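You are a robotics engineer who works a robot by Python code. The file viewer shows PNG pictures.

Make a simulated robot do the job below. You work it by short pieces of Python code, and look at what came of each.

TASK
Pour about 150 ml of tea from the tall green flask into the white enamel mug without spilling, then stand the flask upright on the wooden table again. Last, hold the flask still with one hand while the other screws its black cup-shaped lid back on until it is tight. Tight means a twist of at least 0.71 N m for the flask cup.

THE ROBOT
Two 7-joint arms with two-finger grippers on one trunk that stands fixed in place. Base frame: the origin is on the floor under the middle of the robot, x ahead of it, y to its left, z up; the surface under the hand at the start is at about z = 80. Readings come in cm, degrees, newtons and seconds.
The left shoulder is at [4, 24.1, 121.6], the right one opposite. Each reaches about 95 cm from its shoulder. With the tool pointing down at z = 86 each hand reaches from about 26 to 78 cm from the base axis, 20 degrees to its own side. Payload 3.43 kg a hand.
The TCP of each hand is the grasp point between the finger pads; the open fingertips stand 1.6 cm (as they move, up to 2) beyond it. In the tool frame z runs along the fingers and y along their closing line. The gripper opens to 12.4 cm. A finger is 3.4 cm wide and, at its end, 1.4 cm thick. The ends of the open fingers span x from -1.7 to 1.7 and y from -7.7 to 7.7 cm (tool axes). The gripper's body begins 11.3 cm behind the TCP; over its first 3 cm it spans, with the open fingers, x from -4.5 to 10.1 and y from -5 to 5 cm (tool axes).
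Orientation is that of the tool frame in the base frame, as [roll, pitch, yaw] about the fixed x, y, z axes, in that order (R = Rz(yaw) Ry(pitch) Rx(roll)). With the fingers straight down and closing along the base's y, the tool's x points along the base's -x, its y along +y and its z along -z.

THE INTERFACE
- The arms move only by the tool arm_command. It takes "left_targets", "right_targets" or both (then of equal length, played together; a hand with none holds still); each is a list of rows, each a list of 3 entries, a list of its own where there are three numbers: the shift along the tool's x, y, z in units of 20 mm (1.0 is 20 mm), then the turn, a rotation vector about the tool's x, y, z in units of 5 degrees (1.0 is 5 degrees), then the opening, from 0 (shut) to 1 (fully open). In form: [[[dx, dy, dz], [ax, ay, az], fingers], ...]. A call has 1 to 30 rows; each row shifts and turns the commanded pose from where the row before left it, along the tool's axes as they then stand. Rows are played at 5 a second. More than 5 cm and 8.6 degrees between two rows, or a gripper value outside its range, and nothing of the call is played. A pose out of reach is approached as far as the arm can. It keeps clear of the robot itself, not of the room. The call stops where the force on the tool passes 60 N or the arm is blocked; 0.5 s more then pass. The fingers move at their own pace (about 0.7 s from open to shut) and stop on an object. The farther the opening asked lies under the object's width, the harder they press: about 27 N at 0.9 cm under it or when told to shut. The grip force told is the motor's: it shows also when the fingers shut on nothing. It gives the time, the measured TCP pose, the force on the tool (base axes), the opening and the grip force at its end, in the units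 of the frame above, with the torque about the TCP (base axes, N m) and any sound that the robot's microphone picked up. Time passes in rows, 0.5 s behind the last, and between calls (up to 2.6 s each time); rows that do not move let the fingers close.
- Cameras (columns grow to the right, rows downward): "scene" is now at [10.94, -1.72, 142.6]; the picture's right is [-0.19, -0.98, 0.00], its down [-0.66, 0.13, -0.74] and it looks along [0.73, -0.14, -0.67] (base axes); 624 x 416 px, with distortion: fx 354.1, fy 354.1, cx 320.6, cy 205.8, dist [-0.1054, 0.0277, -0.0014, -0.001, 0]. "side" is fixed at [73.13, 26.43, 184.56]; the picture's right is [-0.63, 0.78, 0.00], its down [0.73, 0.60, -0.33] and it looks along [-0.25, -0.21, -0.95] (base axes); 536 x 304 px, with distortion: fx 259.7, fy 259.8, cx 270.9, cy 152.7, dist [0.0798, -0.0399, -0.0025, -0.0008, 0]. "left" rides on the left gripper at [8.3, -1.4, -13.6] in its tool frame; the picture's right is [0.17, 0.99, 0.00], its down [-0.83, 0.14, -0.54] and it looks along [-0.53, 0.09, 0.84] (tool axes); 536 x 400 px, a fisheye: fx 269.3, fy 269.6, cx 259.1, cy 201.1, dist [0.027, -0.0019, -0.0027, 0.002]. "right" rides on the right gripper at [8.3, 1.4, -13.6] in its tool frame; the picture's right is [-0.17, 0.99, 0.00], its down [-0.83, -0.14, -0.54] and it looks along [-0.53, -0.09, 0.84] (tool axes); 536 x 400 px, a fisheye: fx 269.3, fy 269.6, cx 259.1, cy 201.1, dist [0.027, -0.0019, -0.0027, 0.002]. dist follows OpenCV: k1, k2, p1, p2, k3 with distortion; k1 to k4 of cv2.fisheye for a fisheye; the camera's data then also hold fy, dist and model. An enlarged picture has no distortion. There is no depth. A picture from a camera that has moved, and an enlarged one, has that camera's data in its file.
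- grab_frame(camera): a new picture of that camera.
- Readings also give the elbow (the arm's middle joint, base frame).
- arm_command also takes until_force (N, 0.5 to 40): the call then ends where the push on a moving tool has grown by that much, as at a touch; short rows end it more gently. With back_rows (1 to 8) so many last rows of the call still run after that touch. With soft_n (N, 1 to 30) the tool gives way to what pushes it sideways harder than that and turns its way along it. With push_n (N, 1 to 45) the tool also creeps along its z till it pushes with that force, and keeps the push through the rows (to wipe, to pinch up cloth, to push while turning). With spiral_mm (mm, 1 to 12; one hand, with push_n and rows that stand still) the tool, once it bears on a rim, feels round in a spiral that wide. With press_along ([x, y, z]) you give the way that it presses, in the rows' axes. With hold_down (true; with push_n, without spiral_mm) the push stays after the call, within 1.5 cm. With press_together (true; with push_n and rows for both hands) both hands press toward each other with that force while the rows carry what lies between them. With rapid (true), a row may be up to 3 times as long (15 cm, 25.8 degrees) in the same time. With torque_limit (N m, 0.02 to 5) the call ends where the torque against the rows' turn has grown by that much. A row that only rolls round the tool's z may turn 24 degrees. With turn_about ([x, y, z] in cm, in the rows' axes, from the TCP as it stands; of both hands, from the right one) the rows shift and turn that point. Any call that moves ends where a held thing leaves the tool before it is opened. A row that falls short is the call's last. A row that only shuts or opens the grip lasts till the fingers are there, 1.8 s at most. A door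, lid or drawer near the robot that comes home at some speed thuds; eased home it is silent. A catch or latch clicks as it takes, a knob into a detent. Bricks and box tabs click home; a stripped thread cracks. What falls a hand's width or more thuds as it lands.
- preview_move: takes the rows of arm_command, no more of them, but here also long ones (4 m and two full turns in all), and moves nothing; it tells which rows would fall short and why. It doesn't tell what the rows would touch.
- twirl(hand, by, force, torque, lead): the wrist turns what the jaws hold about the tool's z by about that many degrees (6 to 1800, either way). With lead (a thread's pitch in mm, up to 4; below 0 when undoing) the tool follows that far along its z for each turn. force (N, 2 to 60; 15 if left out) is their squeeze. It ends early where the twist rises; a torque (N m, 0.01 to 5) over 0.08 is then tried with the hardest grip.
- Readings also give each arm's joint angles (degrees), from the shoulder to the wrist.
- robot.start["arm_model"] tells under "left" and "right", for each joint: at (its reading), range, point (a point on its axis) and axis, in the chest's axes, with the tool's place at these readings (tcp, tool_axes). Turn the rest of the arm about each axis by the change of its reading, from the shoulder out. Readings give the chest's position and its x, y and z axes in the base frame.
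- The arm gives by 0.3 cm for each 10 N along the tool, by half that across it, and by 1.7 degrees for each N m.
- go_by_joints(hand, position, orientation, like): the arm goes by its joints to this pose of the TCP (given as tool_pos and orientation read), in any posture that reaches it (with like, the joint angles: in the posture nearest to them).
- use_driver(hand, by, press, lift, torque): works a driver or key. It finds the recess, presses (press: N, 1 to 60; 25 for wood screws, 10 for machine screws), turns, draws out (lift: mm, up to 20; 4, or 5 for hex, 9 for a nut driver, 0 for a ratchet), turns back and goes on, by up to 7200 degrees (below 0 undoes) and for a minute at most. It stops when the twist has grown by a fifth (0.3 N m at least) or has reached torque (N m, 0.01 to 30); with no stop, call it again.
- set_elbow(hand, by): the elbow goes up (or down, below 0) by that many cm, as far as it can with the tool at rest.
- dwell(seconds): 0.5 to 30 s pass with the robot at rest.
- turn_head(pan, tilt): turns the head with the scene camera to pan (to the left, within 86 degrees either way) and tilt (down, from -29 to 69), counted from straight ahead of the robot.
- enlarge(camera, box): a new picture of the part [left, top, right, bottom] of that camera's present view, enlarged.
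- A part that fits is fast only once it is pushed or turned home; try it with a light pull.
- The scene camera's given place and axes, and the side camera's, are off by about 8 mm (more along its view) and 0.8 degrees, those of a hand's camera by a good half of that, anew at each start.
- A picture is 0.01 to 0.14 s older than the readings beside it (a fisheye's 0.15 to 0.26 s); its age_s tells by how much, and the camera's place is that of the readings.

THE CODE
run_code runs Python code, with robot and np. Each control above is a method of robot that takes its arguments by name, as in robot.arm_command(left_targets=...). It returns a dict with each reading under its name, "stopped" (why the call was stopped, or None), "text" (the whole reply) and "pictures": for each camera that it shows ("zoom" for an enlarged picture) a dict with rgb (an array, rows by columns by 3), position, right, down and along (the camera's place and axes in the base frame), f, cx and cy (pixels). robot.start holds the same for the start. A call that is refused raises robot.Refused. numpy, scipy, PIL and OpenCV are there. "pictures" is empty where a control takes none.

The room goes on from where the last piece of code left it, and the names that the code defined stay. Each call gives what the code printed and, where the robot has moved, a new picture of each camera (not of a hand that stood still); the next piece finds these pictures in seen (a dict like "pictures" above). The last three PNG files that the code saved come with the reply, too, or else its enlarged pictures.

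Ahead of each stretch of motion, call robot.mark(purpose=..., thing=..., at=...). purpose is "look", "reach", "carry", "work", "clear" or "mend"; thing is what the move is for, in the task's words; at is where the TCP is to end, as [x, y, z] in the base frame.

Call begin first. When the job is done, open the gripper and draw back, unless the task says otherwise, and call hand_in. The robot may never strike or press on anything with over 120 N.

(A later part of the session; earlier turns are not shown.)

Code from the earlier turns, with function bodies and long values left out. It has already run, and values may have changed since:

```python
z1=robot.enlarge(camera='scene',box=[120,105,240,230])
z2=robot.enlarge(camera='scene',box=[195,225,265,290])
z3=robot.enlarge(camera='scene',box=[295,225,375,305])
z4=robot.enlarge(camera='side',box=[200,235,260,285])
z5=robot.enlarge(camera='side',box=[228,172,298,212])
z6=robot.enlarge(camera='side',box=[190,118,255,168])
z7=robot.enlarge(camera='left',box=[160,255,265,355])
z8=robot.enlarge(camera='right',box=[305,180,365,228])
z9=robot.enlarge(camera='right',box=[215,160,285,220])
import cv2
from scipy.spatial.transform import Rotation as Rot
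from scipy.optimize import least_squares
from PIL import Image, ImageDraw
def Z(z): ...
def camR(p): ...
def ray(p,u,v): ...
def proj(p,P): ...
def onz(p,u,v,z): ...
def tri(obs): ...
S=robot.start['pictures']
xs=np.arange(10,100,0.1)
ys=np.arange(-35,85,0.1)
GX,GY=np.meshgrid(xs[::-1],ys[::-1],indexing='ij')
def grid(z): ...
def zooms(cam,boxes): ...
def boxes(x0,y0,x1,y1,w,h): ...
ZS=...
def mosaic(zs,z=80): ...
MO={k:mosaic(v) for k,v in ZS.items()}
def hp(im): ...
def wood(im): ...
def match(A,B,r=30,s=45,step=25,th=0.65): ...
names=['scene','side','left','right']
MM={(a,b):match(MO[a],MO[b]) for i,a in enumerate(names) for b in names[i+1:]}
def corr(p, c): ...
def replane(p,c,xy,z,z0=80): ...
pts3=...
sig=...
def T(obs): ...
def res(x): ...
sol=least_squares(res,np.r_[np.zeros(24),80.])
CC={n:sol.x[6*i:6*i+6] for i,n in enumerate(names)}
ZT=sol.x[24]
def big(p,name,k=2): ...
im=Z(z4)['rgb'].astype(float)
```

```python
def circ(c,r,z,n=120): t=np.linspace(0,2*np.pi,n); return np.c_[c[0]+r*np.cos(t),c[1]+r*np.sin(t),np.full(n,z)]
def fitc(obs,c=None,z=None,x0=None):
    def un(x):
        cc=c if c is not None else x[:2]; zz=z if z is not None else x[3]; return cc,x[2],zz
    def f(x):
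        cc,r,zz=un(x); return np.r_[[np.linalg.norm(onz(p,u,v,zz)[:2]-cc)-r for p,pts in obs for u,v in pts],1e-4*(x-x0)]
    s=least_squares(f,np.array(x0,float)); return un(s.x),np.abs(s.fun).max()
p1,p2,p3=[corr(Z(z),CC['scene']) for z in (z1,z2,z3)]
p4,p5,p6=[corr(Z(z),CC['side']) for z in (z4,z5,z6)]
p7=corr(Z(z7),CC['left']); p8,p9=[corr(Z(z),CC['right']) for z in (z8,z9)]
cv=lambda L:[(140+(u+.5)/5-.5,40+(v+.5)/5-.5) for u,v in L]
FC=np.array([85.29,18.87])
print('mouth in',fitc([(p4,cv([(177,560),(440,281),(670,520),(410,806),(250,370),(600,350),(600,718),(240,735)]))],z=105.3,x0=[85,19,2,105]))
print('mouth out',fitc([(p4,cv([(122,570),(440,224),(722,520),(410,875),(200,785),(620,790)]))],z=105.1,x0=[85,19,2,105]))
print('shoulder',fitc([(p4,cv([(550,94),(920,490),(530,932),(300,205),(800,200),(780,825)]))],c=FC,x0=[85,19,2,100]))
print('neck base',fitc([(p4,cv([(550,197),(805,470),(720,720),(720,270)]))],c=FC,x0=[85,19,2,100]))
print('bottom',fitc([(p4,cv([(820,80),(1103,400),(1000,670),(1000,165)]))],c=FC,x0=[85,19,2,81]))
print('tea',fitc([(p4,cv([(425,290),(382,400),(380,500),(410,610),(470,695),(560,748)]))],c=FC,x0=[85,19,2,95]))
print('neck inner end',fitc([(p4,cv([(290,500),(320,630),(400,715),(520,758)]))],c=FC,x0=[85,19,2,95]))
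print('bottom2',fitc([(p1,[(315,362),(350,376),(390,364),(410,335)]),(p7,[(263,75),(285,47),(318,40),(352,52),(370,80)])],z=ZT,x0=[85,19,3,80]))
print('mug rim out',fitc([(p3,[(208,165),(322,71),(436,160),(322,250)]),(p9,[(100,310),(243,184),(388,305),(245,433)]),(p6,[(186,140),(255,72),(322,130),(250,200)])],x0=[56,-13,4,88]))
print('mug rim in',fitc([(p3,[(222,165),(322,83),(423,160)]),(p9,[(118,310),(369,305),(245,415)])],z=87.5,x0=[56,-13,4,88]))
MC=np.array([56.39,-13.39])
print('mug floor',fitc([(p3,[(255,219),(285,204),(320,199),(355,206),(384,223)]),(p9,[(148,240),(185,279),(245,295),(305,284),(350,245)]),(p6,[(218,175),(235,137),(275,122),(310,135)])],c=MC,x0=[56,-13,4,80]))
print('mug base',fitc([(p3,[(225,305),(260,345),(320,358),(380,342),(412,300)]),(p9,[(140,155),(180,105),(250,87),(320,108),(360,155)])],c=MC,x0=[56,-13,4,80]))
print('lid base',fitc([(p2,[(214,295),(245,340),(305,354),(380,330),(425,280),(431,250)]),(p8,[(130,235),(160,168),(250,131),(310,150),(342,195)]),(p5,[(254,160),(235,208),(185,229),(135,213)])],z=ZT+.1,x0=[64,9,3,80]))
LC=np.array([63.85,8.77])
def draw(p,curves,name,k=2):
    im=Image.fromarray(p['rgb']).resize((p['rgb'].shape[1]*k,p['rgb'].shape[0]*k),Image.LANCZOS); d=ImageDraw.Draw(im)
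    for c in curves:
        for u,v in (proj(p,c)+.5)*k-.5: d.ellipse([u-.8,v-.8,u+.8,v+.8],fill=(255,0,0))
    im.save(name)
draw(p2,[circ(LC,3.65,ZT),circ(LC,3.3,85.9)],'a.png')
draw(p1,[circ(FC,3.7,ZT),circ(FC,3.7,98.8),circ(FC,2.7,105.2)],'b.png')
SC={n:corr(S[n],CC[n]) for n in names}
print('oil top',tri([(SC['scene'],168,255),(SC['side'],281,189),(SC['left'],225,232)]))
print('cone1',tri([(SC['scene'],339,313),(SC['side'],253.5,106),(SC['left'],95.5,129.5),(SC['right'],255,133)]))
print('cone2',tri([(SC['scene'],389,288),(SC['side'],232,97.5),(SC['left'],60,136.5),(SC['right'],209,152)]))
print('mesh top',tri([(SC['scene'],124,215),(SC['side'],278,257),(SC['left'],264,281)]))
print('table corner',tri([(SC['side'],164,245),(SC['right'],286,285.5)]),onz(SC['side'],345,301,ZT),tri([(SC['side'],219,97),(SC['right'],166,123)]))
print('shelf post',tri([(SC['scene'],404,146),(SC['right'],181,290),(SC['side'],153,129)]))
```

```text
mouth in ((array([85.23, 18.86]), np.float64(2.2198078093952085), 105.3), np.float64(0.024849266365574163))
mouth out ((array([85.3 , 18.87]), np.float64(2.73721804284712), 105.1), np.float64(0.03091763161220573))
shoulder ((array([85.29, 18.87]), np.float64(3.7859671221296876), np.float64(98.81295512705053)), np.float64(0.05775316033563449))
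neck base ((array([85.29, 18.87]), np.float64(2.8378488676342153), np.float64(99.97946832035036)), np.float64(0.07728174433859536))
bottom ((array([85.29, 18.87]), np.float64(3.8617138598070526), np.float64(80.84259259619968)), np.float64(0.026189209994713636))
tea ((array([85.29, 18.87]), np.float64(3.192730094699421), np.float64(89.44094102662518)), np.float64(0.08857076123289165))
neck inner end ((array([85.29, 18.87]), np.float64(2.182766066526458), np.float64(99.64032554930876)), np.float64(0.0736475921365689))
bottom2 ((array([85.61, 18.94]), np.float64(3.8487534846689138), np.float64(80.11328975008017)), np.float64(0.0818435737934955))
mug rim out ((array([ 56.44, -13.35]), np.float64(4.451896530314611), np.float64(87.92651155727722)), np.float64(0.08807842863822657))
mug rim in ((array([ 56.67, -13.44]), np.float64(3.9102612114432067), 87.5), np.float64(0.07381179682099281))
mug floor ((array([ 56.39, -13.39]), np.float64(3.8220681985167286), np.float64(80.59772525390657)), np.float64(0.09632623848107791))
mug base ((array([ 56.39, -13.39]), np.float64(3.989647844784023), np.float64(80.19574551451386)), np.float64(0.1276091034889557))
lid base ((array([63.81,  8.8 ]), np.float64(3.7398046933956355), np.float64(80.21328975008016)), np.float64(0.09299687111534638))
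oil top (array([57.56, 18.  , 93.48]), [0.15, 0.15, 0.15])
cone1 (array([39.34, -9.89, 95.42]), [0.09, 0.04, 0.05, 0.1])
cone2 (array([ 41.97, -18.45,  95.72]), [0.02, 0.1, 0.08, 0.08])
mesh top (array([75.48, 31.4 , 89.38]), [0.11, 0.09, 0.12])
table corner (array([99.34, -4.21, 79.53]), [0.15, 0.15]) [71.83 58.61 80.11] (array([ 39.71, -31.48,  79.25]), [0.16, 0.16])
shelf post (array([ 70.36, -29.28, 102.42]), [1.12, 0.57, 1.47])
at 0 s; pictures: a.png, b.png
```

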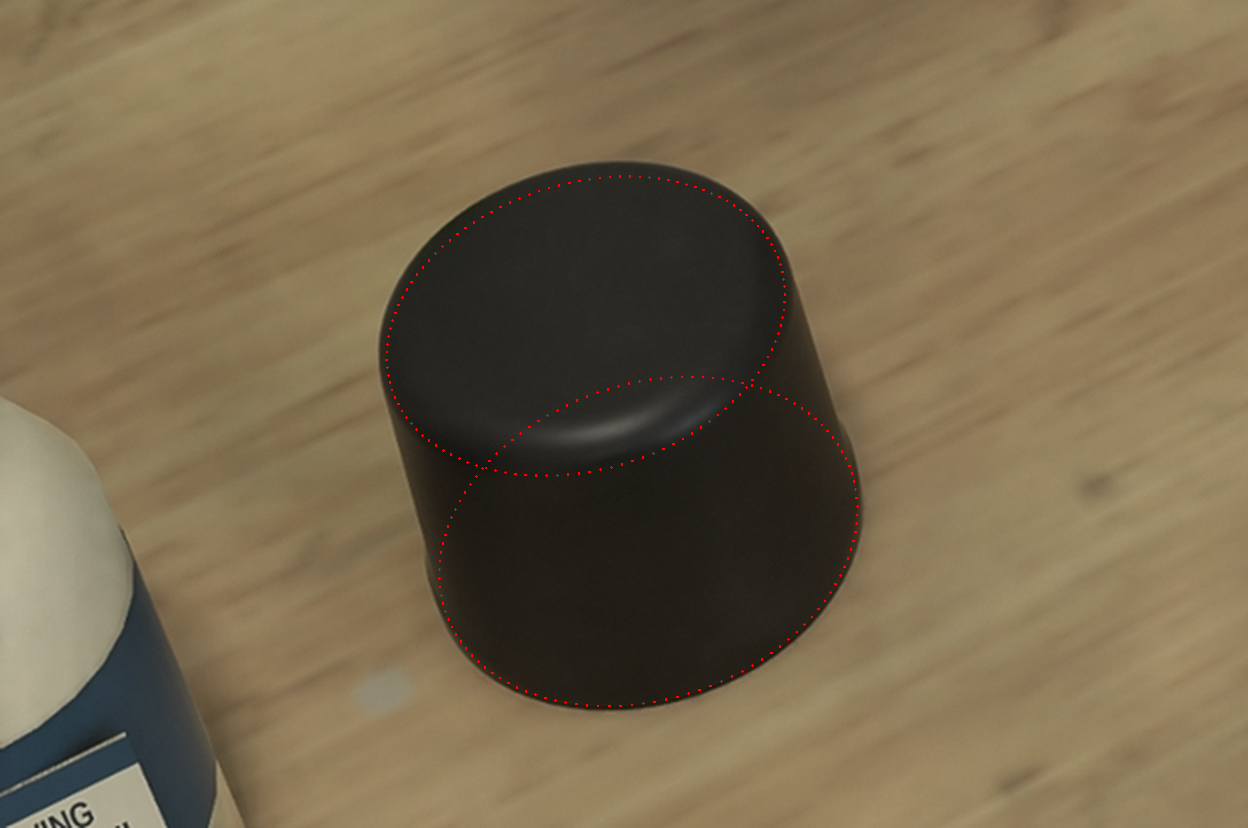

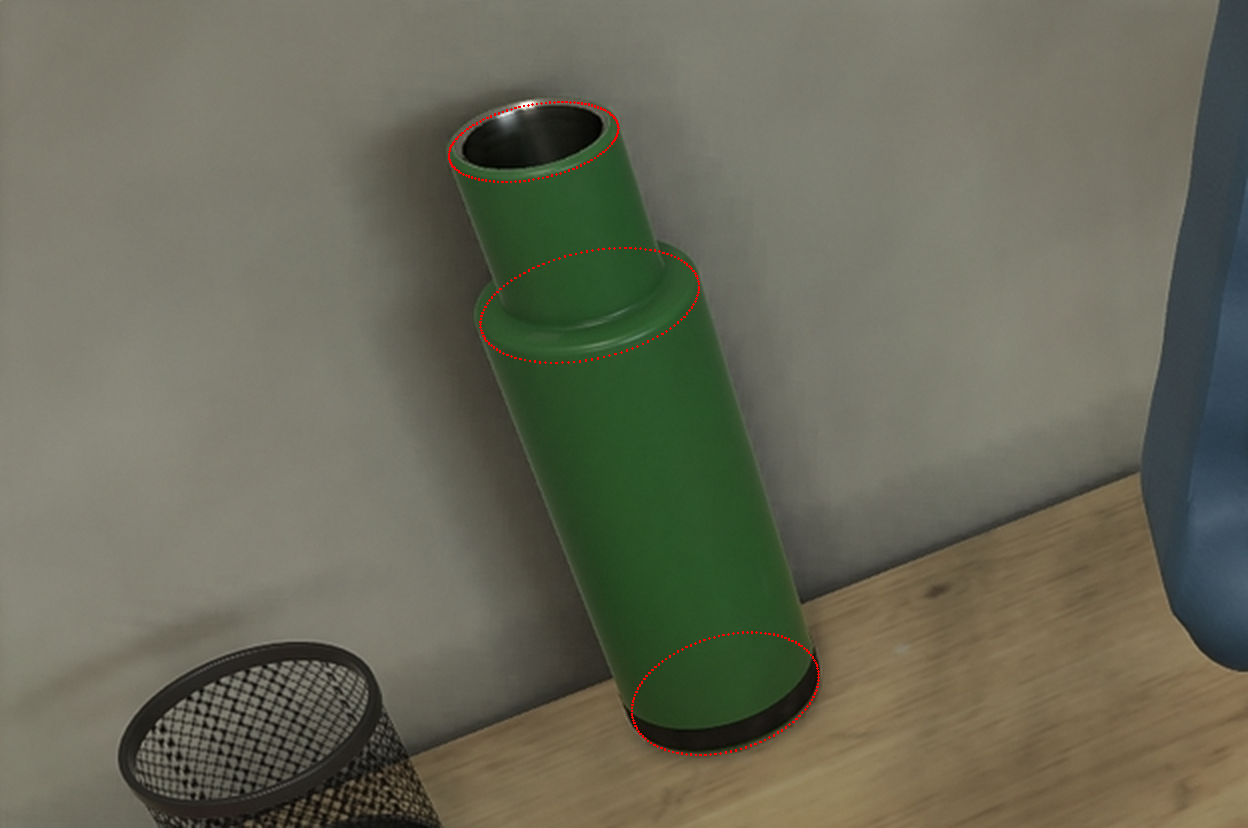

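```python
AM=robot.start['arm_model']; CH=np.array(robot.start['chest position'])
def fk(h,q):
    m=AM[h]; R=np.eye(3); t=np.zeros(3); pts=[]
    for i in range(7):
        p=np.array(m['point'][i]); a=np.array(m['axis'][i]); a=a/np.linalg.norm(a)
        pts.append(R@p+t+CH)
        Ri=Rot.from_rotvec(a*np.radians(q[i]-m['at'][i])).as_matrix()
        t=R@(p-Ri@p)+t; R=R@Ri
    return R@np.array(m['tcp'])+t+CH, R@np.array(m['tool_axes']).T, np.array(pts)
def ik(h,P,R,q0,w=0.002):
    lo,hi=np.array(AM[h]['range']).T; q0=np.clip(q0,lo+.1,hi-.1)
    def f(q):
        p,r,_=fk(h,q); return np.r_[p-P,20*Rot.from_matrix(r@R.T).as_rotvec(),w*(q-q0)]
    s=least_squares(f,q0,bounds=(lo,hi)); return s.x,np.linalg.norm(s.fun[:6])
def E(o): return Rot.from_euler('xyz',o,degrees=True).as_matrix()
def eul(R): return Rot.from_matrix(R).as_euler('xyz',degrees=True)
def RV(a,d): a=np.array(a,float); return Rot.from_rotvec(a/np.linalg.norm(a)*np.radians(d)).as_matrix()
DOWN=np.diag([-1.,1,-1])
def Rdown(yaw): return RV([0,0,1],yaw)@DOWN
def Rside(yaw,pitch): return RV([0,0,1],yaw)@RV([0,1,0],-(90-pitch))@DOWN
def pose(r,h): return np.array(r[h+'_tool_pos'],float),E(r[h+'_orientation'])
def rows(p0,R0,path):
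    out=[]
    for p,R,g in path:
        out.append([(R0.T@(p-p0)/2).tolist(),(np.degrees(Rot.from_matrix(R0.T@R).as_rotvec())/5).tolist(),float(g)]); p0,R0=p,R
    return out
from scipy.interpolate import CubicSpline,PchipInterpolator
from scipy.spatial.transform import RotationSpline,Slerp
def smooth(wps,n=None,vs=3.5,va=7.,ease=0.25):
    P=np.array([w[0] for w in wps],float); Rs=Rot.from_matrix([w[1] for w in wps]); G=np.array([w[2] for w in wps],float)
    d=np.maximum(np.hypot(np.linalg.norm(np.diff(P,axis=0),axis=1)/vs,np.degrees((Rs[:-1].inv()*Rs[1:]).magnitude())/va),1e-3)
    s=np.r_[0,np.cumsum(d)]
    if n is None: n=max(2,int(np.ceil(s[-1]/(1-ease))))
    tt=(np.arange(n)+.5)/n; v=np.minimum(1,np.minimum(tt,1-tt)/ease); u=np.cumsum(v)/v.sum()*s[-1]; u[-1]=s[-1]
    fp=PchipInterpolator(s,P); fg=PchipInterpolator(s,G)
    Q=Rs.as_quat()
    for i in range(1,len(Q)):
        if Q[i]@Q[i-1]<0: Q[i]*=-1
    fq=PchipInterpolator(s,Q)
    return [(fp(x),Rot.from_quat(fq(x)).as_matrix(),float(np.clip(fg(x),0,1))) for x in u]
def track(h,path,q,every=4):
    for i,(p,R,g) in enumerate(path):
        q,e=ik(h,p,R,q)
        if i%every==0 or i==len(path)-1: pts=fk(h,q)[2]; print(i,p,q.round(0),round(e,2),'el',pts[3].round(0),'wr',pts[5].round(0))
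    return q
last=robot.start
qL=np.array(last['left_joint angles']); qR=np.array(last['right_joint angles'])
print(fk('left',np.zeros(7))[:2])
pL,RL=pose(last,'left'); pR,RR=pose(last,'right')
Rg=Rside(15,22); Pg=np.r_[FC,92.]
pathL=smooth([(pL,RL,1),(Pg-12*Rg[:,2]+[0,0,4],Rg,.9),(Pg,Rg,.9)])
q=track('left',pathL,qL)
print(robot.preview_move(left_targets=rows(pL,RL,pathL))['text'])
Rp=Rside(-8,22)
path2=smooth([(Pg,Rg,0),(np.array([72,6,100.]),Rp,0),(np.array([64,-1,93.]),Rp@RV([0,0,1],96),0)])
q=track('left',path2,q)
pathR=smooth([(pR,RR,1),(np.r_[LC,95.],Rdown(28),.8),(np.r_[LC,84.],Rdown(28),.8)])
q=track('right',pathR,qR)
pv=robot.preview_move(right_targets=rows(pR,RR,pathR)); print(pv)
```

```text
(array([ 4.01, 24.28, 27.15]), array([[-1., -0., -0.],
       [-0.,  1., -0.],
       [ 0., -0., -1.]]))
0 [ 29.05  17.94 123.29] [ 116.   46.  -67.  127. -102.  140. -136.] 0.0 el [ 28.  49. 135.] wr [ 29.  18. 148.]
4 [ 33.21  17.44 122.11] [ 118.   45.  -70.  130. -112.  137. -135.] 0.0 el [ 28.  48. 135.] wr [ 29.  17. 146.]
8 [ 42.48  16.66 118.6 ] [ 117.   43.  -81.  135. -136.  129. -127.] 0.0 el [ 30.  47. 135.] wr [ 29.  14. 139.]
12 [ 52.76  16.2  113.56] [ 113.   39. -100.  134. -164.  119. -115.] 0.0 el [ 32.  45. 133.] wr [ 34.  12. 129.]
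16 [ 63.15  16.02 107.62] [ 127.   19. -138.  120. -164.   88.  -75.] 0.0 el [ 34.  34. 141.] wr [ 42.  11. 119.]
20 [ 73.63  15.99 101.08] [ 116.    8. -147.   97. -164.   74.  -65.] 0.42 el [ 38.  28. 135.] wr [ 52.  10. 111.]
24 [82.33 17.84 94.51] [ 101.    7. -147.   71. -164.   61.  -66.] 0.11 el [ 40.  27. 126.] wr [ 60.  12. 104.]
28 [85.29 18.87 92.  ] [  95.    6. -146.   60. -163.   54.  -66.] 0.0 el [ 41.  26. 122.] wr [ 63.  13. 101.]
left hand would fall short: row 20 (row 20: joint 3, 5 at its end (1 is at the shoulder); short by 2.1 cm and 1.0 degrees; another posture of the arm reaches the last pose)
0 [85.12 18.7  92.12] [  95.    6. -146.   61. -163.   54.  -66.] 0.0 el [ 41.  26. 122.] wr [ 63.  13. 101.]
4 [80.94 14.62 95.07] [ 104.    7. -147.   76. -164.   56.  -63.] 1.06 el [ 40.  27. 128.] wr [ 59.  11. 105.]
8 [73.44  7.34 99.63] [ 117.    5. -147.   95. -164.   56.  -61.] 2.42 el [ 38.  26. 136.] wr [ 52.   7. 111.]
12 [69.5   3.77 99.95] [ 121.    3. -147.  101. -164.   53.  -69.] 3.25 el [ 37.  24. 138.] wr [ 49.   6. 113.]
16 [66.54  1.18 99.25] [ 123.   -1. -147.  105. -164.   54.  -86.] 3.3 el [ 36.  22. 139.] wr [ 46.   4. 113.]
20 [64.6  -0.49 96.98] [ 121.   -6. -147.  106. -164.   60. -116.] 2.89 el [ 37.  19. 138.] wr [ 44.   2. 110.]
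24 [64.02 -0.98 93.9 ] [ 116.  -10. -147.  103. -164.   69. -145.] 3.12 el [ 37.  16. 135.] wr [ 43.  -1. 107.]
27 [64. -1. 93.] [ 114.  -11. -147.  102. -164.   71. -152.] 3.34 el [ 38.  16. 134.] wr [ 43.  -1. 105.]
0 [ 33.11  -9.2  127.26] [ 119.   30.  -70.  112. -106.  142. -147.] 0.0 el [ 32. -40. 139.] wr [ 33.  -9. 152.]
4 [ 40.36  -4.96 124.42] [ 117.   24.  -77.  101. -111.  136. -157.] 0.0 el [ 35. -36. 138.] wr [ 40.  -5. 149.]
8 [ 52.13   1.92 117.07] [ 113.   11.  -90.   78. -110.  121. -172.] 0.0 el [ 38. -28. 136.] wr [ 52.   2. 142.]
12 [ 60.24   6.66 107.69] [ 113.   -0. -112.   65.  -90.   94. -172.] 1.93 el [ 38. -21. 135.] wr [ 58.   6. 132.]
16 [63.76  8.72 97.05] [ 103.   -6. -117.   56.  -90.   83. -172.] 2.62 el [ 39. -17. 129.] wr [ 60.   8. 121.]
20 [63.85  8.77 86.7 ] [  94.   -9. -122.   50.  -90.   76. -172.] 2.2 el [ 40. -15. 122.] wr [ 61.   8. 111.]
23 [63.85  8.77 84.  ] [  91.  -10. -123.   48.  -90.   74. -172.] 2.21 el [ 40. -15. 120.] wr [ 61.   8. 108.]
{'stopped': None, 'text': 'right hand would fall short: row 11, 12, 13, 14, 15 (row 11: joint 7 at its end (1 is at the shoulder); short by 3.5 cm and 2.0 degrees; another posture of the arm reaches the last pose)', 'right hand would fall short': 'row 11, 12, 13, 14, 15 (row 11: joint 7 at its end (1 is at the shoulder); short by 3.5 cm and 2.0 degrees; another posture of the arm reaches the last pose)', 'pictures': {}}
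at 0 s; pictures: scene, side
```

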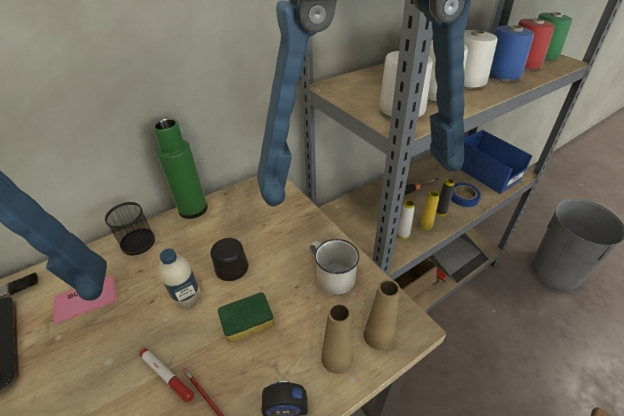

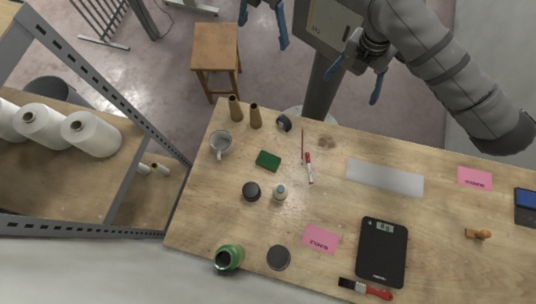

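```python
def swivel(h,q):
    pts=fk(h,q)[2]; s,e,w=pts[1],pts[3],pts[5]; u=(w-s)/np.linalg.norm(w-s)
    d=np.array([0,0,-1.]); d-=u*(d@u); d/=np.linalg.norm(d); o=np.cross(u,d)*(1 if h=='left' else -1)
    return np.degrees(np.arctan2((e-s)@o,(e-s)@d))
def iks(h,P,R,sw,q0):
    def f(q):
        p,r,_=fk(h,q); return np.r_[p-P,20*Rot.from_matrix(r@R.T).as_rotvec(),0.1*(swivel(h,q)-sw)]
    s=least_squares(f,q0,method='lm'); return (s.x+180)%360-180,np.linalg.norm(s.fun)
def allsol(h,P,R,sws=(20,50,80)):
    for sw in sws:
        o=[]
        for q0 in ([40,20,-20,70,0,60,0],[40,20,-20,70,0,-60,0],[40,20,-20,70,170,60,170],[40,20,-20,70,170,-60,170],[40,20,-20,70,-90,60,-90],[40,20,-20,70,90,-60,90]):
            q,e=iks(h,P,R,sw,np.array(q0,float))
            if e<0.05 and q[3]>0 and abs(q[1])<90 and not any(np.abs(q-x).max()<1 for x in o): o.append(q)
        print('  sw',sw,*[x.round(0) for x in sorted(o,key=lambda x:x[5])])
for nm,P,R in [('grasp',Pg,Rg),('carry',np.array([70,5,100.]),Rp),('pour',np.array([64,-1,93.]),Rp@RV([0,0,1],96)),('stand',np.array([64,0,92.]),Rside(-25,22))]:
    print(nm); allsol('left',P,R)
for nm,P,R in [('lid',np.r_[LC,84.],Rdown(0)),('lid-60',np.r_[LC,84.],Rdown(-60)),('wait',np.array([48,-25,112.]),Rdown(-60)),('top',np.array([64,0,105.]),Rdown(-60))]:
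    print(nm); allsol('right',P,R,(50,80,110,140))
print(swivel('left',qL),swivel('right',qR))
```

```text
grasp
  sw 20 [ 45.   2. -25.  60. -13. -57.  66.] [  45.    2.  -25.   60.  137.   57. -144.]
  sw 50 [ 54.  13. -53.  60.   3. -63.  87.] [  54.   13.  -53.   60.  149.   63. -128.]
  sw 80 [ 68.  18. -83.  60.  19. -65. 106.] [  68.   18.  -83.   60.  163.   65. -110.]
carry
  sw 20 [ 31.   5. -31. 104.  13. -79.  51.] [  31.    5.  -31.  104.  149.   79. -174.]
  sw 50 [ 47.  21. -55. 104.  22. -81.  78.] [  47.   21.  -55.  104.  155.   81. -149.]
  sw 80 [ 70.  29. -85. 104.  29. -80. 104.] [  70.   29.  -85.  104.  163.   80. -122.]
pour
  sw 20 [ 23.   4. -42. 105.  -1. -76. -35.] [ 23.   4. -42. 105. 137.  76. 103.]
  sw 50 [ 42.  17. -66. 105.  11. -86.  -6.] [ 42.  17. -66. 105. 141.  86. 124.]
  sw 80 [ 66.  21. -93. 105.  23. -91.  22.] [ 66.  21. -93. 105. 149.  91. 148.]
stand
  sw 20 [ 20.   9. -33. 107.  20. -61.  32.] [ 20.   9. -33. 107. 167.  61. 180.]
  sw 50 [ 37.  25. -58. 107.  16. -60.  64.] [  37.   25.  -58.  107.  164.   60. -148.]
  sw 80 [ 62.  32. -89. 107.  13. -61.  97.] [  62.   32.  -89.  107.  160.   61. -116.]
lid
  sw 50 [  70.  -17.  -59.   27.   83. -107.   74.] [  70.  -17.  -59.   27. -165.  107. -175.]
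  sw 80 [ 77. -15. -86.  27. 108. -98.  73.] [  77.  -15.  -86.   27. -132.   98. -167.]
  sw 110 [  83.  -16. -114.   27.  133.  -89.   69.] [  83.  -16. -114.   27.  -99.   89. -164.]
  sw 140 [  89.  -20. -141.   27.  160.  -81.   62.] [  89.  -20. -141.   27.  -66.   81. -165.]
lid-60
  sw 50 [  70.  -17.  -59.   27.   83. -107.  134.] [  70.  -17.  -59.   27. -165.  107. -115.]
  sw 80 [ 77. -15. -86.  27. 108. -98. 133.] [  77.  -15.  -86.   27. -132.   98. -107.]
  sw 110 [  83.  -16. -114.   27.  133.  -89.  129.] [  83.  -17. -114.   27.  -99.   89. -104.]
  sw 140 [  89.  -20. -141.   27.  160.  -81.  122.] [  89.  -21. -141.   27.  -66.   81. -105.]
wait
  sw 50
  sw 80 [  97.   51.  -75.  108.  154. -139.  172.] [  97.   51.  -75.  107. -132.  139. -114.]
  sw 110 [ 132.   47. -121.  108.  148. -102.  143.]
  sw 140 [ 152.   30. -153.  108.  159.  -76.  117.] [ 152.   30. -153.  107.  -64.   76. -106.]
top
  sw 50 [  80.   -2.  -51.   54.  120. -152.  169.] [  80.   -2.  -51.   54.  173.  152. -138.]
  sw 80 [  92.    4.  -78.   54.  129. -126.  155.] [  92.    4.  -78.   54. -140.  126. -114.]
  sw 110 [ 105.    3. -106.   54.  144. -105.  142.] [ 105.    3. -106.   54. -102.  105. -105.]
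  sw 140 [ 116.   -3. -133.   54.  165.  -90.  127.] [ 116.   -3. -133.   54.  -68.   90. -106.]
83.88591643020979 90.43679981752473
at 0 s; pictures: none, as the robot has not moved
```

```python
Rl=Rdown(-25)
pathR=smooth([(pR,RR,1),(np.array([59,5.5,108.]),Rdown(-22),.83),(np.r_[LC,92.],Rl,.8)],vs=4)
q=track('right',pathR,qR)
full=pathR+smooth([(np.r_[LC,92.],Rl,.8),(np.r_[LC,84.],Rl,.8)])
print(len(pathR),robot.preview_move(right_targets=rows(pR,RR,full))['text'])
```

```text
0 [ 33.18  -9.18 127.28] [ 119.   30.  -70.  112. -107.  142. -147.] 0.0 el [ 32. -40. 139.] wr [ 33.  -9. 152.]
4 [ 41.85  -4.42 124.29] [ 116.   22.  -77.   98. -114.  137. -144.] 0.0 el [ 35. -35. 137.] wr [ 42.  -4. 149.]
8 [ 52.79   1.74 116.32] [ 107.   10.  -83.   78. -122.  129. -140.] 0.0 el [ 39. -28. 133.] wr [ 53.   2. 141.]
12 [ 60.03   6.17 105.93] [  97.   -1.  -87.   58. -126.  119. -139.] 0.0 el [ 40. -20. 126.] wr [ 60.   6. 130.]
16 [63.55  8.54 93.77] [  86.  -10.  -88.   40. -129.  108. -140.] 0.0 el [ 40. -15. 119.] wr [ 64.   9. 118.]
18 [63.85  8.77 92.  ] [  85.  -11.  -88.   36. -129.  106. -141.] 0.0 el [ 39. -14. 118.] wr [ 64.   9. 117.]
19 every row is in reach
at 0 s; pictures: scene, side
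```

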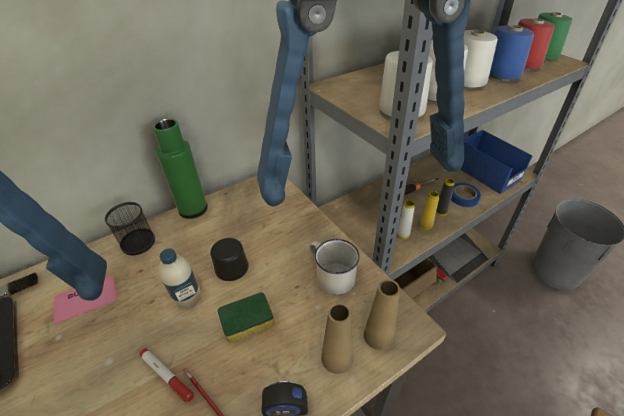

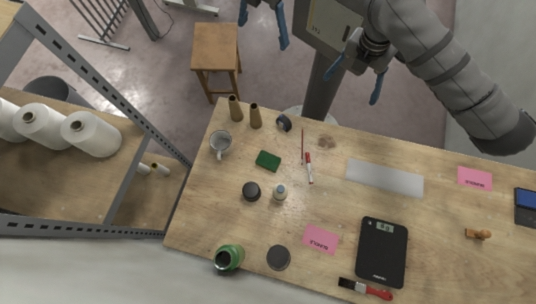

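```python
robot.mark(purpose='reach',thing='black cup-shaped lid',at=[LC[0],LC[1],84.0])
last=robot.arm_command(right_targets=rows(pR,RR,pathR)); print(last['text'])
```

```text
time_s: 4.3
left_tool_pos: [28.88, 17.96, 123.33]
left_orientation: [-179.8, -0.1, -174.8]
left_wrist_force: [-0.3, 0.3, -0.8]
left_torque: [-0.02, -0.01, -0.03]
left_width: 12.42
left_gripper_force: 0.0
left_joint angles: [116.3, 46.8, -66.7, 127.6, -101.7, 140.5, -136.8]
left_elbow: [27.69, 48.96, 134.79]
right_tool_pos: [63.89, 8.84, 91.75]
right_orientation: [-179.9, 0.0, 155.1]
right_wrist_force: [0.0, -0.3, -1.0]
right_torque: [-0.02, 0.0, -0.04]
right_width: 10.0
right_gripper_force: 0.1
right_joint angles: [84.7, -12.1, -89.0, 35.0, -128.0, 105.4, -141.2]
right_elbow: [39.17, -13.33, 118.26]
right joints allow a turn about the tool's z of: [320.0, -30.0]
chest position: [0.03, 0.16, 121.55]
chest axes: [[1.0, 0.0, 0.0], [0.0, 1.0, 0.0], [0.0, 0.0, 1.0]]
head pan, tilt: [-10.9, 42.4]
at 4 s; pictures: scene, right, side
```

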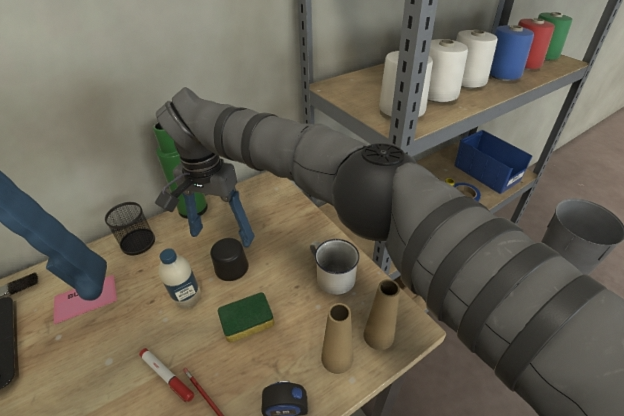

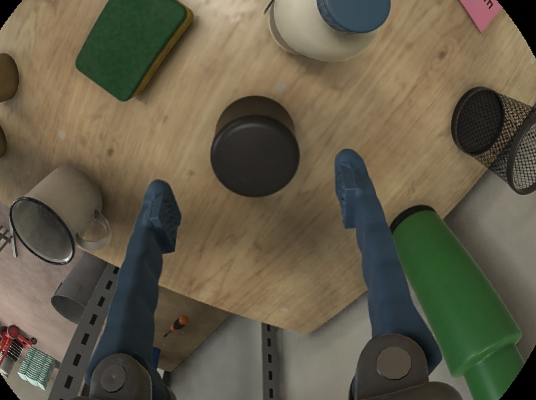

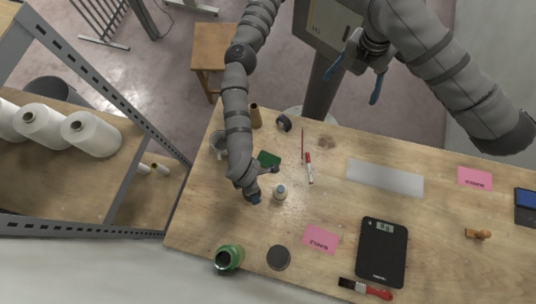

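```python
hov=last
S['right2']=seen['right']
ZS['right2']=zooms('right',boxes(20,0,510,330,170,170))
MO['right2']=mosaic(ZS['right2'])
for a in ('scene','side','right','left'): MM[(a,'right2')]=match(MO[a],MO['right2'])
print({k:len(v) for k,v in MM.items()})
za=robot.enlarge(camera='scene',box=[165,205,275,280]); zb=robot.enlarge(camera='right',box=[130,80,380,260]); zc=robot.enlarge(camera='left',box=[140,190,230,280])
pa,pb,pc=corr(Z(za),CC['scene']),corr(Z(zb),CC['right']),corr(Z(zc),CC['left'])
def fing(r,h):
    p,R=pose(r,h); w=r[h+'_width']/2; t=np.linspace(-3,1.8,13)
    return [np.array([p+R@[0,s*w,z] for z in t]) for s in (1,-1)]+[np.array([p+R@[x,s*w,0] for x in np.linspace(-1.7,1.7,9)]) for s in (1,-1)]
cs=fing(last,'right')+[circ(LC,3.74,ZT),circ(LC,3.45,86.1)]
draw(pa,cs,'a.png');draw(pb,cs,'b.png');draw(pc,cs,'c.png')
```

```text
{('scene', 'side'): 124, ('scene', 'left'): 97, ('scene', 'right'): 145, ('side', 'left'): 212, ('side', 'right'): 228, ('left', 'right'): 169, ('scene', 'right2'): 37, ('side', 'right2'): 91, ('right', 'right2'): 63, ('left', 'right2'): 35}
at 4 s; pictures: a.png, b.png, c.png
```

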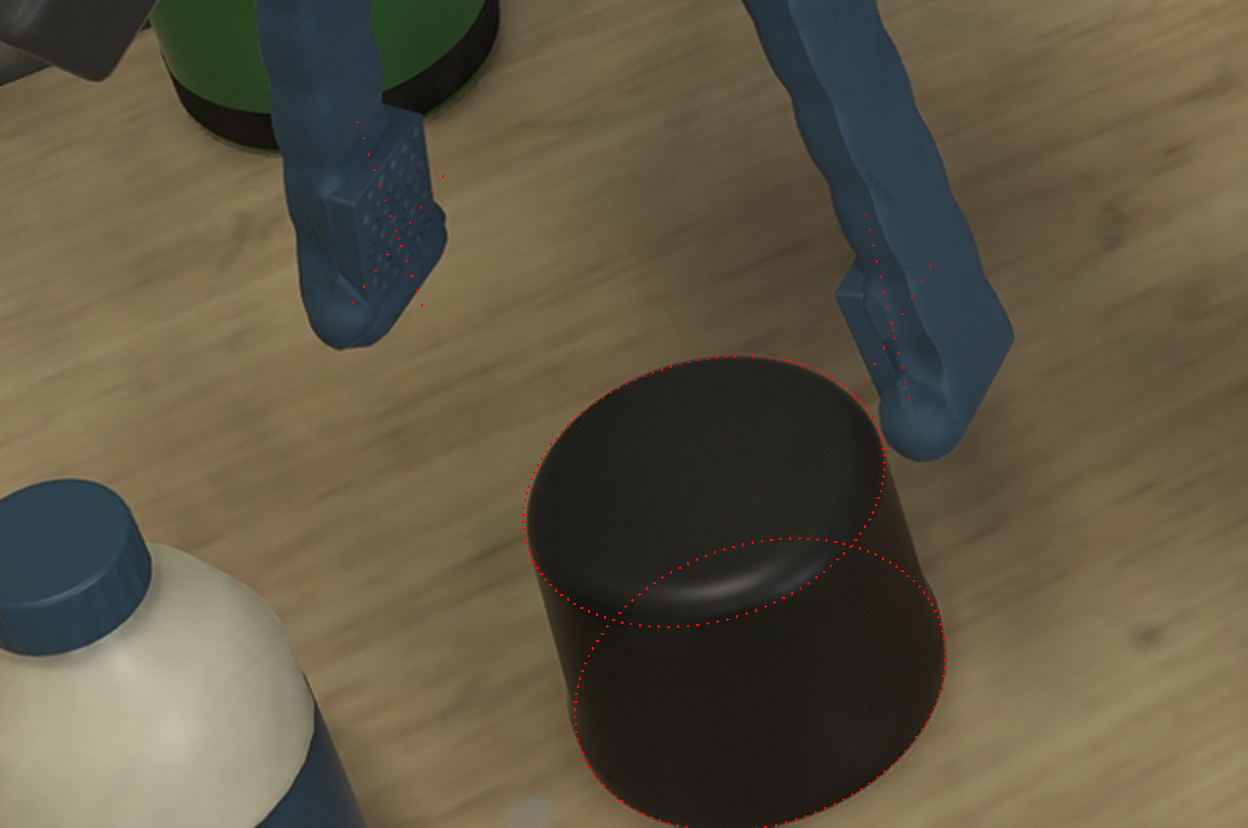

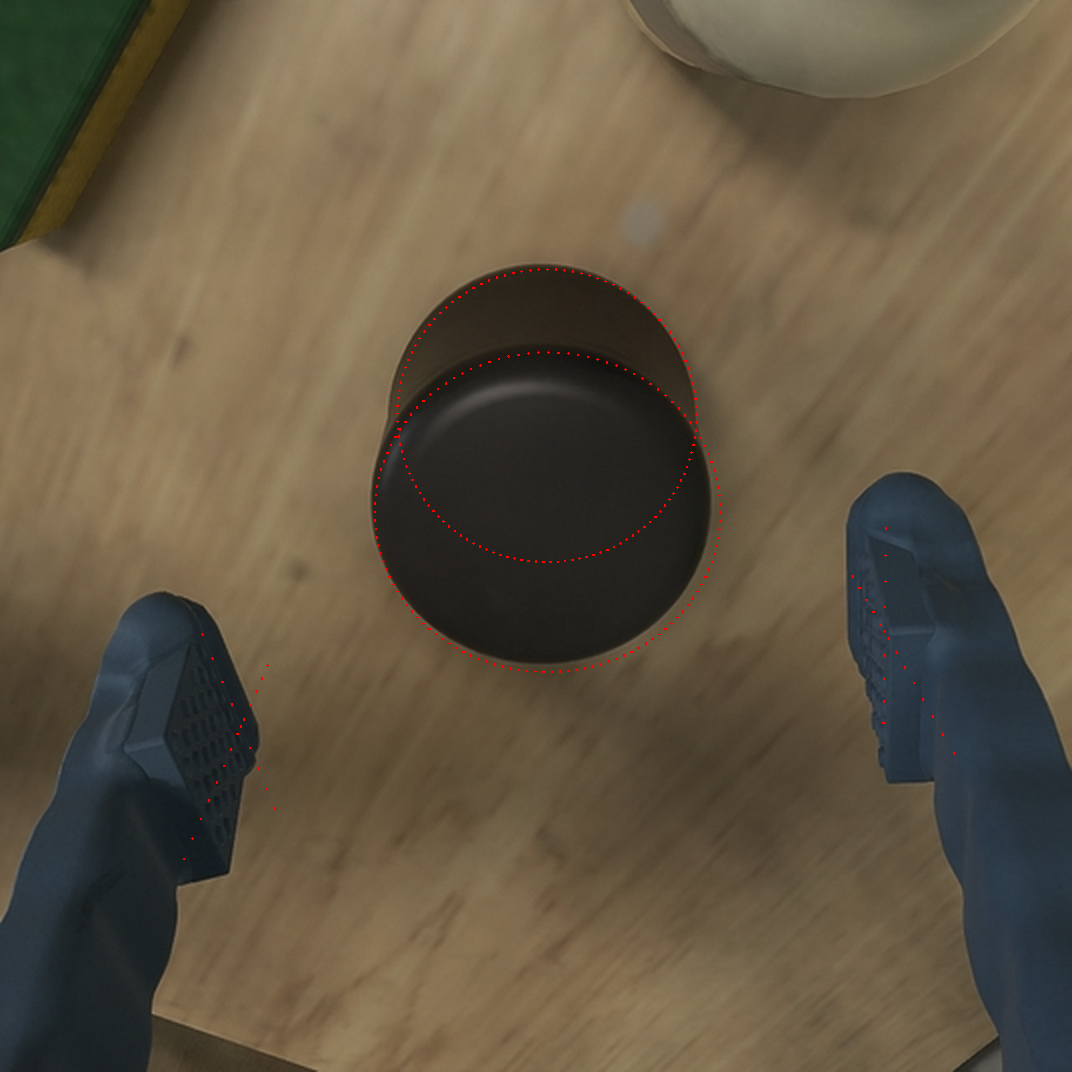

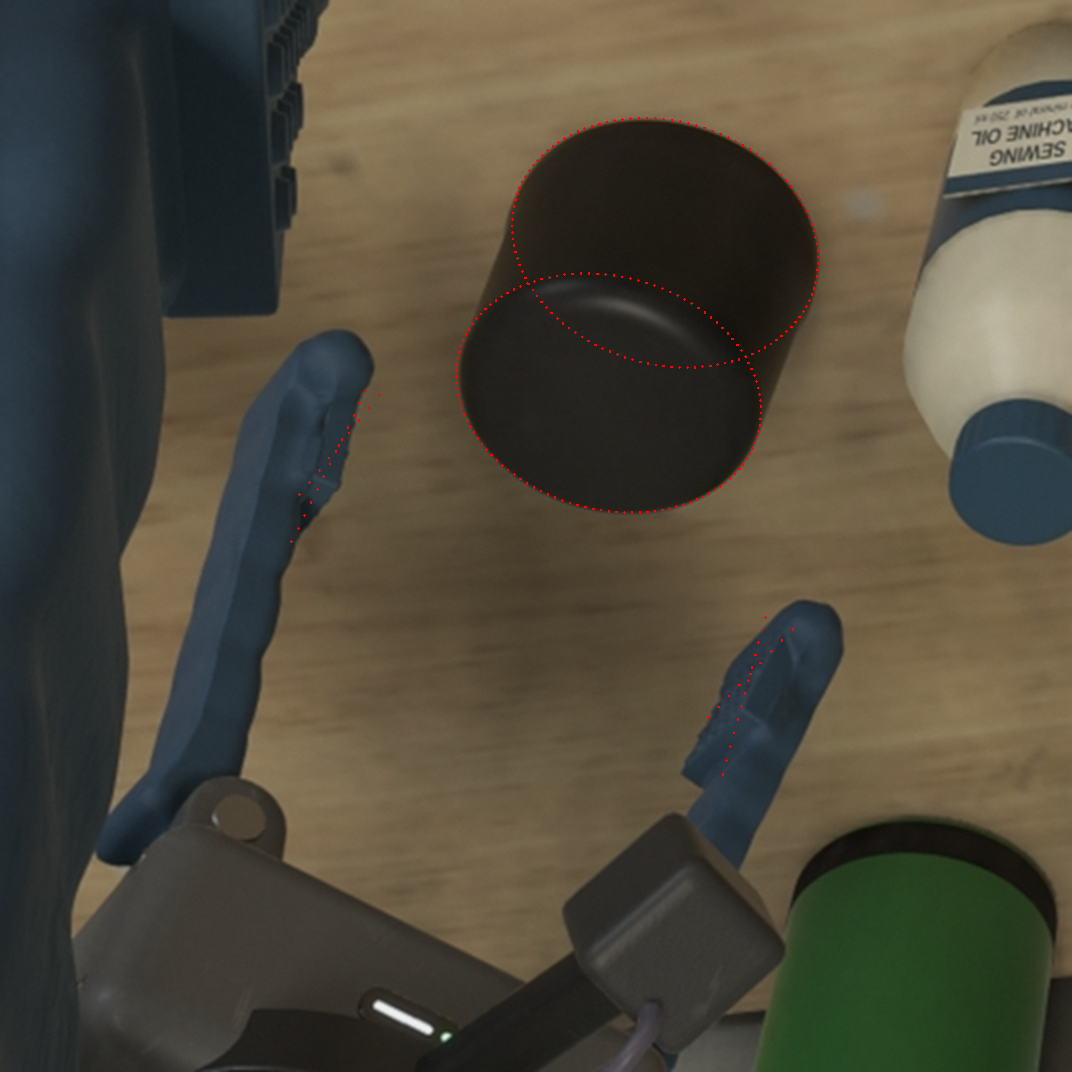

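```python
h2=lambda u,v:((u+.5)/2-.5,(v+.5)/2-.5)
ph,Rh=pose(hov,'right')
padobs=[('right',Z(zb),h2(166,737),1,-1),('right',Z(zb),h2(228,873),-1,-1),('right',Z(zb),h2(889,631),1,1),('right',Z(zb),h2(887,781),-1,1),
('scene',Z(za),h2(355,203),1,1),('scene',Z(za),h2(421,115),-1,1),('scene',Z(za),h2(837,295),1,-1),
('left',Z(zc),h2(742,709),1,1),('left',Z(zc),h2(683,772),-1,1),('left',Z(zc),h2(340,487),1,-1)]
cn=lambda n:n.rstrip('0123456789')
def res(x,show=False):
    C={n:x[6*i:6*i+6] for i,n in enumerate(names)}; z=x[24]; r=[]
    C['right2']=C['right']+x[28:34]; r.append(x[28:34]/[.07,.07,.07,.1,.1,.1])
    sc=np.mean([(corr(S[n],C[n])['position'][2]-z)/(S[n]['position'][2]-80) for n in names])
    for (a,b),m in MM.items():
        e=(replane(S[a],C[a],m[:,:2],z)-replane(S[b],C[b],m[:,2:],z))[:,:2].ravel()/0.05/sc
        r.append(0.6*np.sign(e)*np.sqrt(np.log1p(e*e)))
        if show: print(a,b,np.median(np.abs(e))*.05)
    for o in pts3:
        rs=[(corr(p,C[n]),u,v) for n,p,u,v in o]; P,_=tri(rs)
        for q in rs:
            oo,d=ray(*q); r.append(np.cross(P-oo,d)/0.1)
    for n,p,uv,sx,sy in padobs:
        oo,d=ray(corr(p,C['right2' if n=='right' else n]),*uv); e=np.cross(ph+Rh@(x[25:28]*[sx,sy,1])-oo,d); r.append(e/(0.03 if n=='right' else 0.08))
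        if show: print(n,e)
    for n in names: r.append(C[n]/sig[n])
    r.append([(z-80)/0.6]); return np.concatenate(r)
sol=least_squares(res,np.r_[sol.x[:25],1.3,5,-1.5,np.zeros(6)]); res(sol.x,True)
CC={n:sol.x[6*i:6*i+6] for i,n in enumerate(names)}; ZT=sol.x[24]; CC['right2']=CC['right']+sol.x[28:34]; print(CC,sol.x[24:])
for o in pts3: print(T(o))
p1,p2,p3=[corr(Z(z),CC['scene']) for z in (z1,z2,z3)]
p4,p5,p6=[corr(Z(z),CC['side']) for z in (z4,z5,z6)]
p7=corr(Z(z7),CC['left']); p8,p9=[corr(Z(z),CC['right']) for z in (z8,z9)]
pb=corr(Z(zb),CC['right2'])
print('lid base',fitc([(p2,[(214,295),(245,340),(305,354),(380,330),(425,280),(431,250)]),(p8,[(130,235),(160,168),(250,131),(310,150),(342,195)]),(p5,[(254,160),(235,208),(185,229),(135,213)])],z=ZT+.1,x0=[64,9,3,80]))
print('lid base hand',fitc([(pb,[h2(*a) for a in [(390,400),(430,312),(542,264),(650,306),(696,400)]])],z=ZT+.1,x0=[64,9,3,80]))
print('lid top hand',fitc([(pb,[h2(*a) for a in [(371,500),(420,616),(545,663),(660,620),(711,505)]])],z=ZT+6,x0=[64,9,3,80]))
```

```text
scene side 0.018373787132266724
scene left 0.017174504306976385
scene right 0.020472394043006333
side left 0.01875324703371603
side right 0.01935632543013019
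left right 0.019054774763164913
scene right2 0.029231509047500603
side right2 0.021439583565843235
right right2 0.022044471535234506
left right2 0.028630969207927143
right [ 0.02  0.01 -0.01]
right [-0.02 -0.   -0.01]
right [-0.01 -0.01 -0.  ]
right [-0.01  0.   -0.  ]
scene [0.01 0.01 0.01]
scene [0.01 0.05 0.02]
scene [0.01 0.07 0.02]
left [-0.01 -0.06 -0.  ]
left [ 0.03 -0.02  0.03]
left [ 0.03 -0.05  0.04]
{'scene': array([ 0.38, -0.64,  1.24,  0.37, -0.69,  0.34]), 'side': array([-0.03,  0.3 , -0.  , -0.24, -0.04,  0.02]), 'left': array([ 0.38,  0.27, -0.79, -0.41, -0.28,  0.07]), 'right': array([ 0.24, -0.3 ,  0.81, -0.14,  0.49,  0.46]), 'right2': array([ 0.36, -0.21,  0.76, -0.13,  0.44,  0.6 ])} [80.04  1.22  4.71 -2.24  0.12  0.09 -0.05  0.01 -0.05  0.15]
(array([ 85.43,  19.01, 105.29]), [0.02, 0.02, 0.03])
(array([ 56.48, -13.25,  87.67]), [0.02, 0.01, 0.01])
lid base ((array([63.94,  8.94]), np.float64(3.741544235388211), np.float64(80.137957524287)), np.float64(0.09269392854649139))
lid base hand ((array([64.06,  8.88]), np.float64(3.848914920394892), np.float64(80.137957524287)), np.float64(0.00703953681341396))
lid top hand ((array([63.97,  8.9 ]), np.float64(3.4116524513981825), np.float64(86.03795752428701)), np.float64(0.017008003939541272))
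at 4 s; pictures: none, as the robot has not moved
```

```python
LC=np.array([63.97,8.9]); FC=np.array([85.45,19.02]); MC=np.array([56.5,-13.25])
def show(r,h=('left','right')):
    print('t',r['time_s'],'stopped',r['stopped'])
    for l in r['text'].split('\n'):
        if l.startswith(('chest','head','time_s')): continue
        if l.startswith('left') and 'left' not in h: continue
        if l.startswith('right') and 'right' not in h: continue
        print(l)
p,R=pose(last,'right'); tg=np.r_[LC,83.7]
path=smooth([(p,R,.8),(tg,Rl,.72)],n=6)+[(tg,Rl,0.0)]
last=robot.arm_command(right_targets=rows(p,R,path)); show(last,'right'); lidgrip=last
```

```text
t 7.2 stopped None
right_tool_pos: [63.97, 9.04, 83.89]
right_orientation: [-179.9, -0.1, 154.5]
right_wrist_force: [0.7, -0.3, -0.1]
right_torque: [0.01, 0.01, 0.0]
right_width: 7.22
right_gripper_force: 26.5
right_joint angles: [77.6, -17.8, -89.9, 22.0, -127.4, 96.8, -143.5]
right_elbow: [36.94, -9.89, 114.12]
right joints allow a turn about the tool's z of: [320.0, -30.0]
at 7 s; pictures: scene, right, side
```

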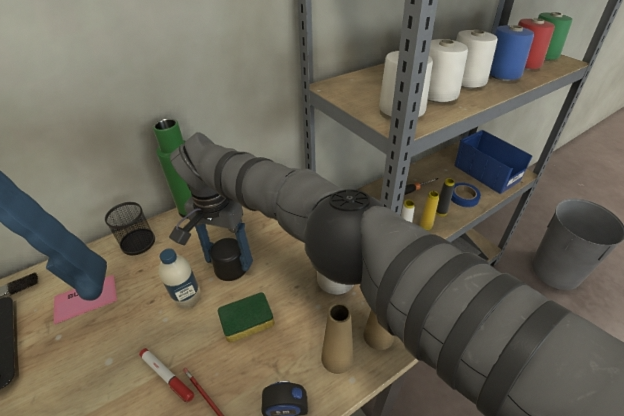

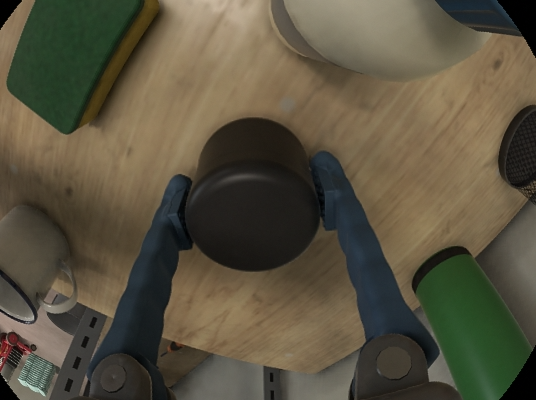

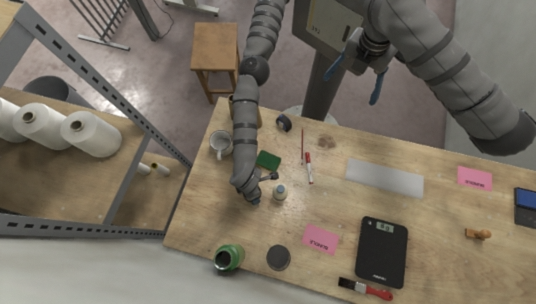

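```python
zlid0=robot.enlarge(camera='right',box=[155,100,355,290])
p,R=pose(last,'right'); PW=np.array([51,-23,112.])
pathW=smooth([(p,R,0),(np.array([63,7,95.]),Rl,0),(PW,Rl,0)])
track('right',pathW,np.array(last['right_joint angles']))
print(len(pathW),robot.preview_move(right_targets=rows(p,R,pathW))['text'])
Rg=Rside(17,22); Pg=np.r_[FC,91.5]
Ppre=Pg-12*Rg[:,2]+[0,0,2]
for sw in (50,70):
    qpre,e=iks('left',Ppre,Rg,sw,np.array([54,13,-53,80,3,-63,87.])); print(qpre,e,Ppre)
    for t in np.linspace(0,1,11):
        pp,rr,pts=fk('left',qL+(qpre-qL)*t); u=(Ppre-pL)/np.linalg.norm(Ppre-pL)
        print(pp.round(0),rr[:,2],'el',pts[3].round(0),'wr',pts[5].round(0),'off',np.linalg.norm(np.cross(pp-pL,u)).round(1))
```

```text
0 [63.96  9.03 84.28] [  78.  -17.  -90.   24. -128.   97. -143.] 0.0 el [ 37. -10. 114.] wr [ 64.   9. 109.]
4 [63.3   7.65 93.06] [  86.   -7.  -90.   43. -127.  106. -138.] 0.0 el [ 40. -16. 119.] wr [ 63.   8. 118.]
8 [ 60.94   2.14 102.09] [  94.    5.  -88.   63. -125.  115. -135.] 0.0 el [ 41. -24. 124.] wr [ 61.   2. 127.]
12 [ 56.56  -8.83 109.01] [ 101.   24.  -87.   85. -122.  122. -136.] 0.0 el [ 38. -36. 128.] wr [ 57.  -9. 134.]
16 [ 51.72 -21.17 111.87] [ 106.   44.  -88.   99. -121.  126. -142.] 0.0 el [ 32. -47. 129.] wr [ 52. -21. 136.]
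18 [ 51. -23. 112.] [ 106.   46.  -88.  101. -121.  126. -143.] 0.0 el [ 30. -48. 129.] wr [ 51. -23. 136.]
19 every row is in reach
[ 48.99  19.15 -54.16  91.46  15.82 -94.87  95.79] 8.056514783434377e-14 [74.81 15.77 98.  ]
[ 29.  18. 123.] [-0. -0. -1.] el [ 28.  49. 135.] wr [ 29.  18. 148.] off 0.3
[ 31.  11. 123.] [-0.07 -0.28 -0.96] el [ 30.  48. 132.] wr [ 33.  17. 146.] off 7.3
[ 32.   2. 124.] [-0.18 -0.58 -0.8 ] el [ 32.  46. 129.] wr [ 37.  17. 144.] off 15.7
[ 34.  -5. 129.] [-0.25 -0.83 -0.51] el [ 34.  45. 126.] wr [ 40.  16. 141.] off 23.6
[ 38.  -9. 134.] [-0.21 -0.97 -0.13] el [ 35.  43. 123.] wr [ 44.  15. 138.] off 30.4
[ 46. -10. 139.] [-0.02 -0.98  0.22] el [ 36.  42. 119.] wr [ 47.  14. 134.] off 35.5
[ 57.  -8. 140.] [ 0.3  -0.85  0.44] el [ 36.  40. 115.] wr [ 49.  13. 129.] off 37.5
[ 67.  -3. 135.] [ 0.65 -0.61  0.45] el [ 36.  39. 111.] wr [ 51.  12. 124.] off 35.0
[ 75.   3. 125.] [ 0.91 -0.32  0.26] el [ 35.  37. 107.] wr [ 53.  11. 119.] off 27.1
[ 78.  10. 112.] [ 1.   -0.01 -0.06] el [ 34.  36. 103.] wr [ 53.  10. 113.] off 14.7
[75. 16. 98.] [ 0.89  0.27 -0.37] el [ 32.  34. 100.] wr [ 53.   9. 107.] off 0.0
[ 62.23  25.16 -73.85  91.46  27.71 -97.39 111.87] 3.230521291215819e-14 [74.81 15.77 98.  ]
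[ 29.  18. 123.] [-0. -0. -1.] el [ 28.  49. 135.] wr [ 29.  18. 148.] off 0.3
[ 31.  11. 122.] [-0.08 -0.26 -0.96] el [ 30.  48. 133.] wr [ 33.  17. 146.] off 6.9
[ 32.   3. 124.] [-0.19 -0.55 -0.81] el [ 32.  47. 130.] wr [ 37.  17. 144.] off 14.9
[ 34.  -4. 127.] [-0.26 -0.8  -0.54] el [ 33.  46. 128.] wr [ 41.  16. 141.] off 22.6
[ 39.  -9. 132.] [-0.2  -0.96 -0.2 ] el [ 34.  45. 125.] wr [ 44.  15. 137.] off 29.3
[ 47. -10. 136.] [ 0.01 -0.99  0.11] el [ 35.  43. 122.] wr [ 47.  14. 133.] off 34.2
[ 58.  -9. 136.] [ 0.34 -0.89  0.29] el [ 36.  42. 119.] wr [ 49.  13. 128.] off 35.9
[ 68.  -5. 131.] [ 0.68 -0.68  0.29] el [ 36.  41. 116.] wr [ 51.  12. 124.] off 32.9
[ 75.   2. 121.] [ 0.92 -0.38  0.11] el [ 36.  40. 113.] wr [ 53.  11. 118.] off 24.9
[ 77.   9. 109.] [ 0.99 -0.05 -0.15] el [ 36.  38. 109.] wr [ 53.  10. 113.] off 13.1
[75. 16. 98.] [ 0.89  0.27 -0.37] el [ 35.  37. 106.] wr [ 53.   9. 107.] off 0.0
at 7 s; pictures: scene, side, 078_zoom.png
```

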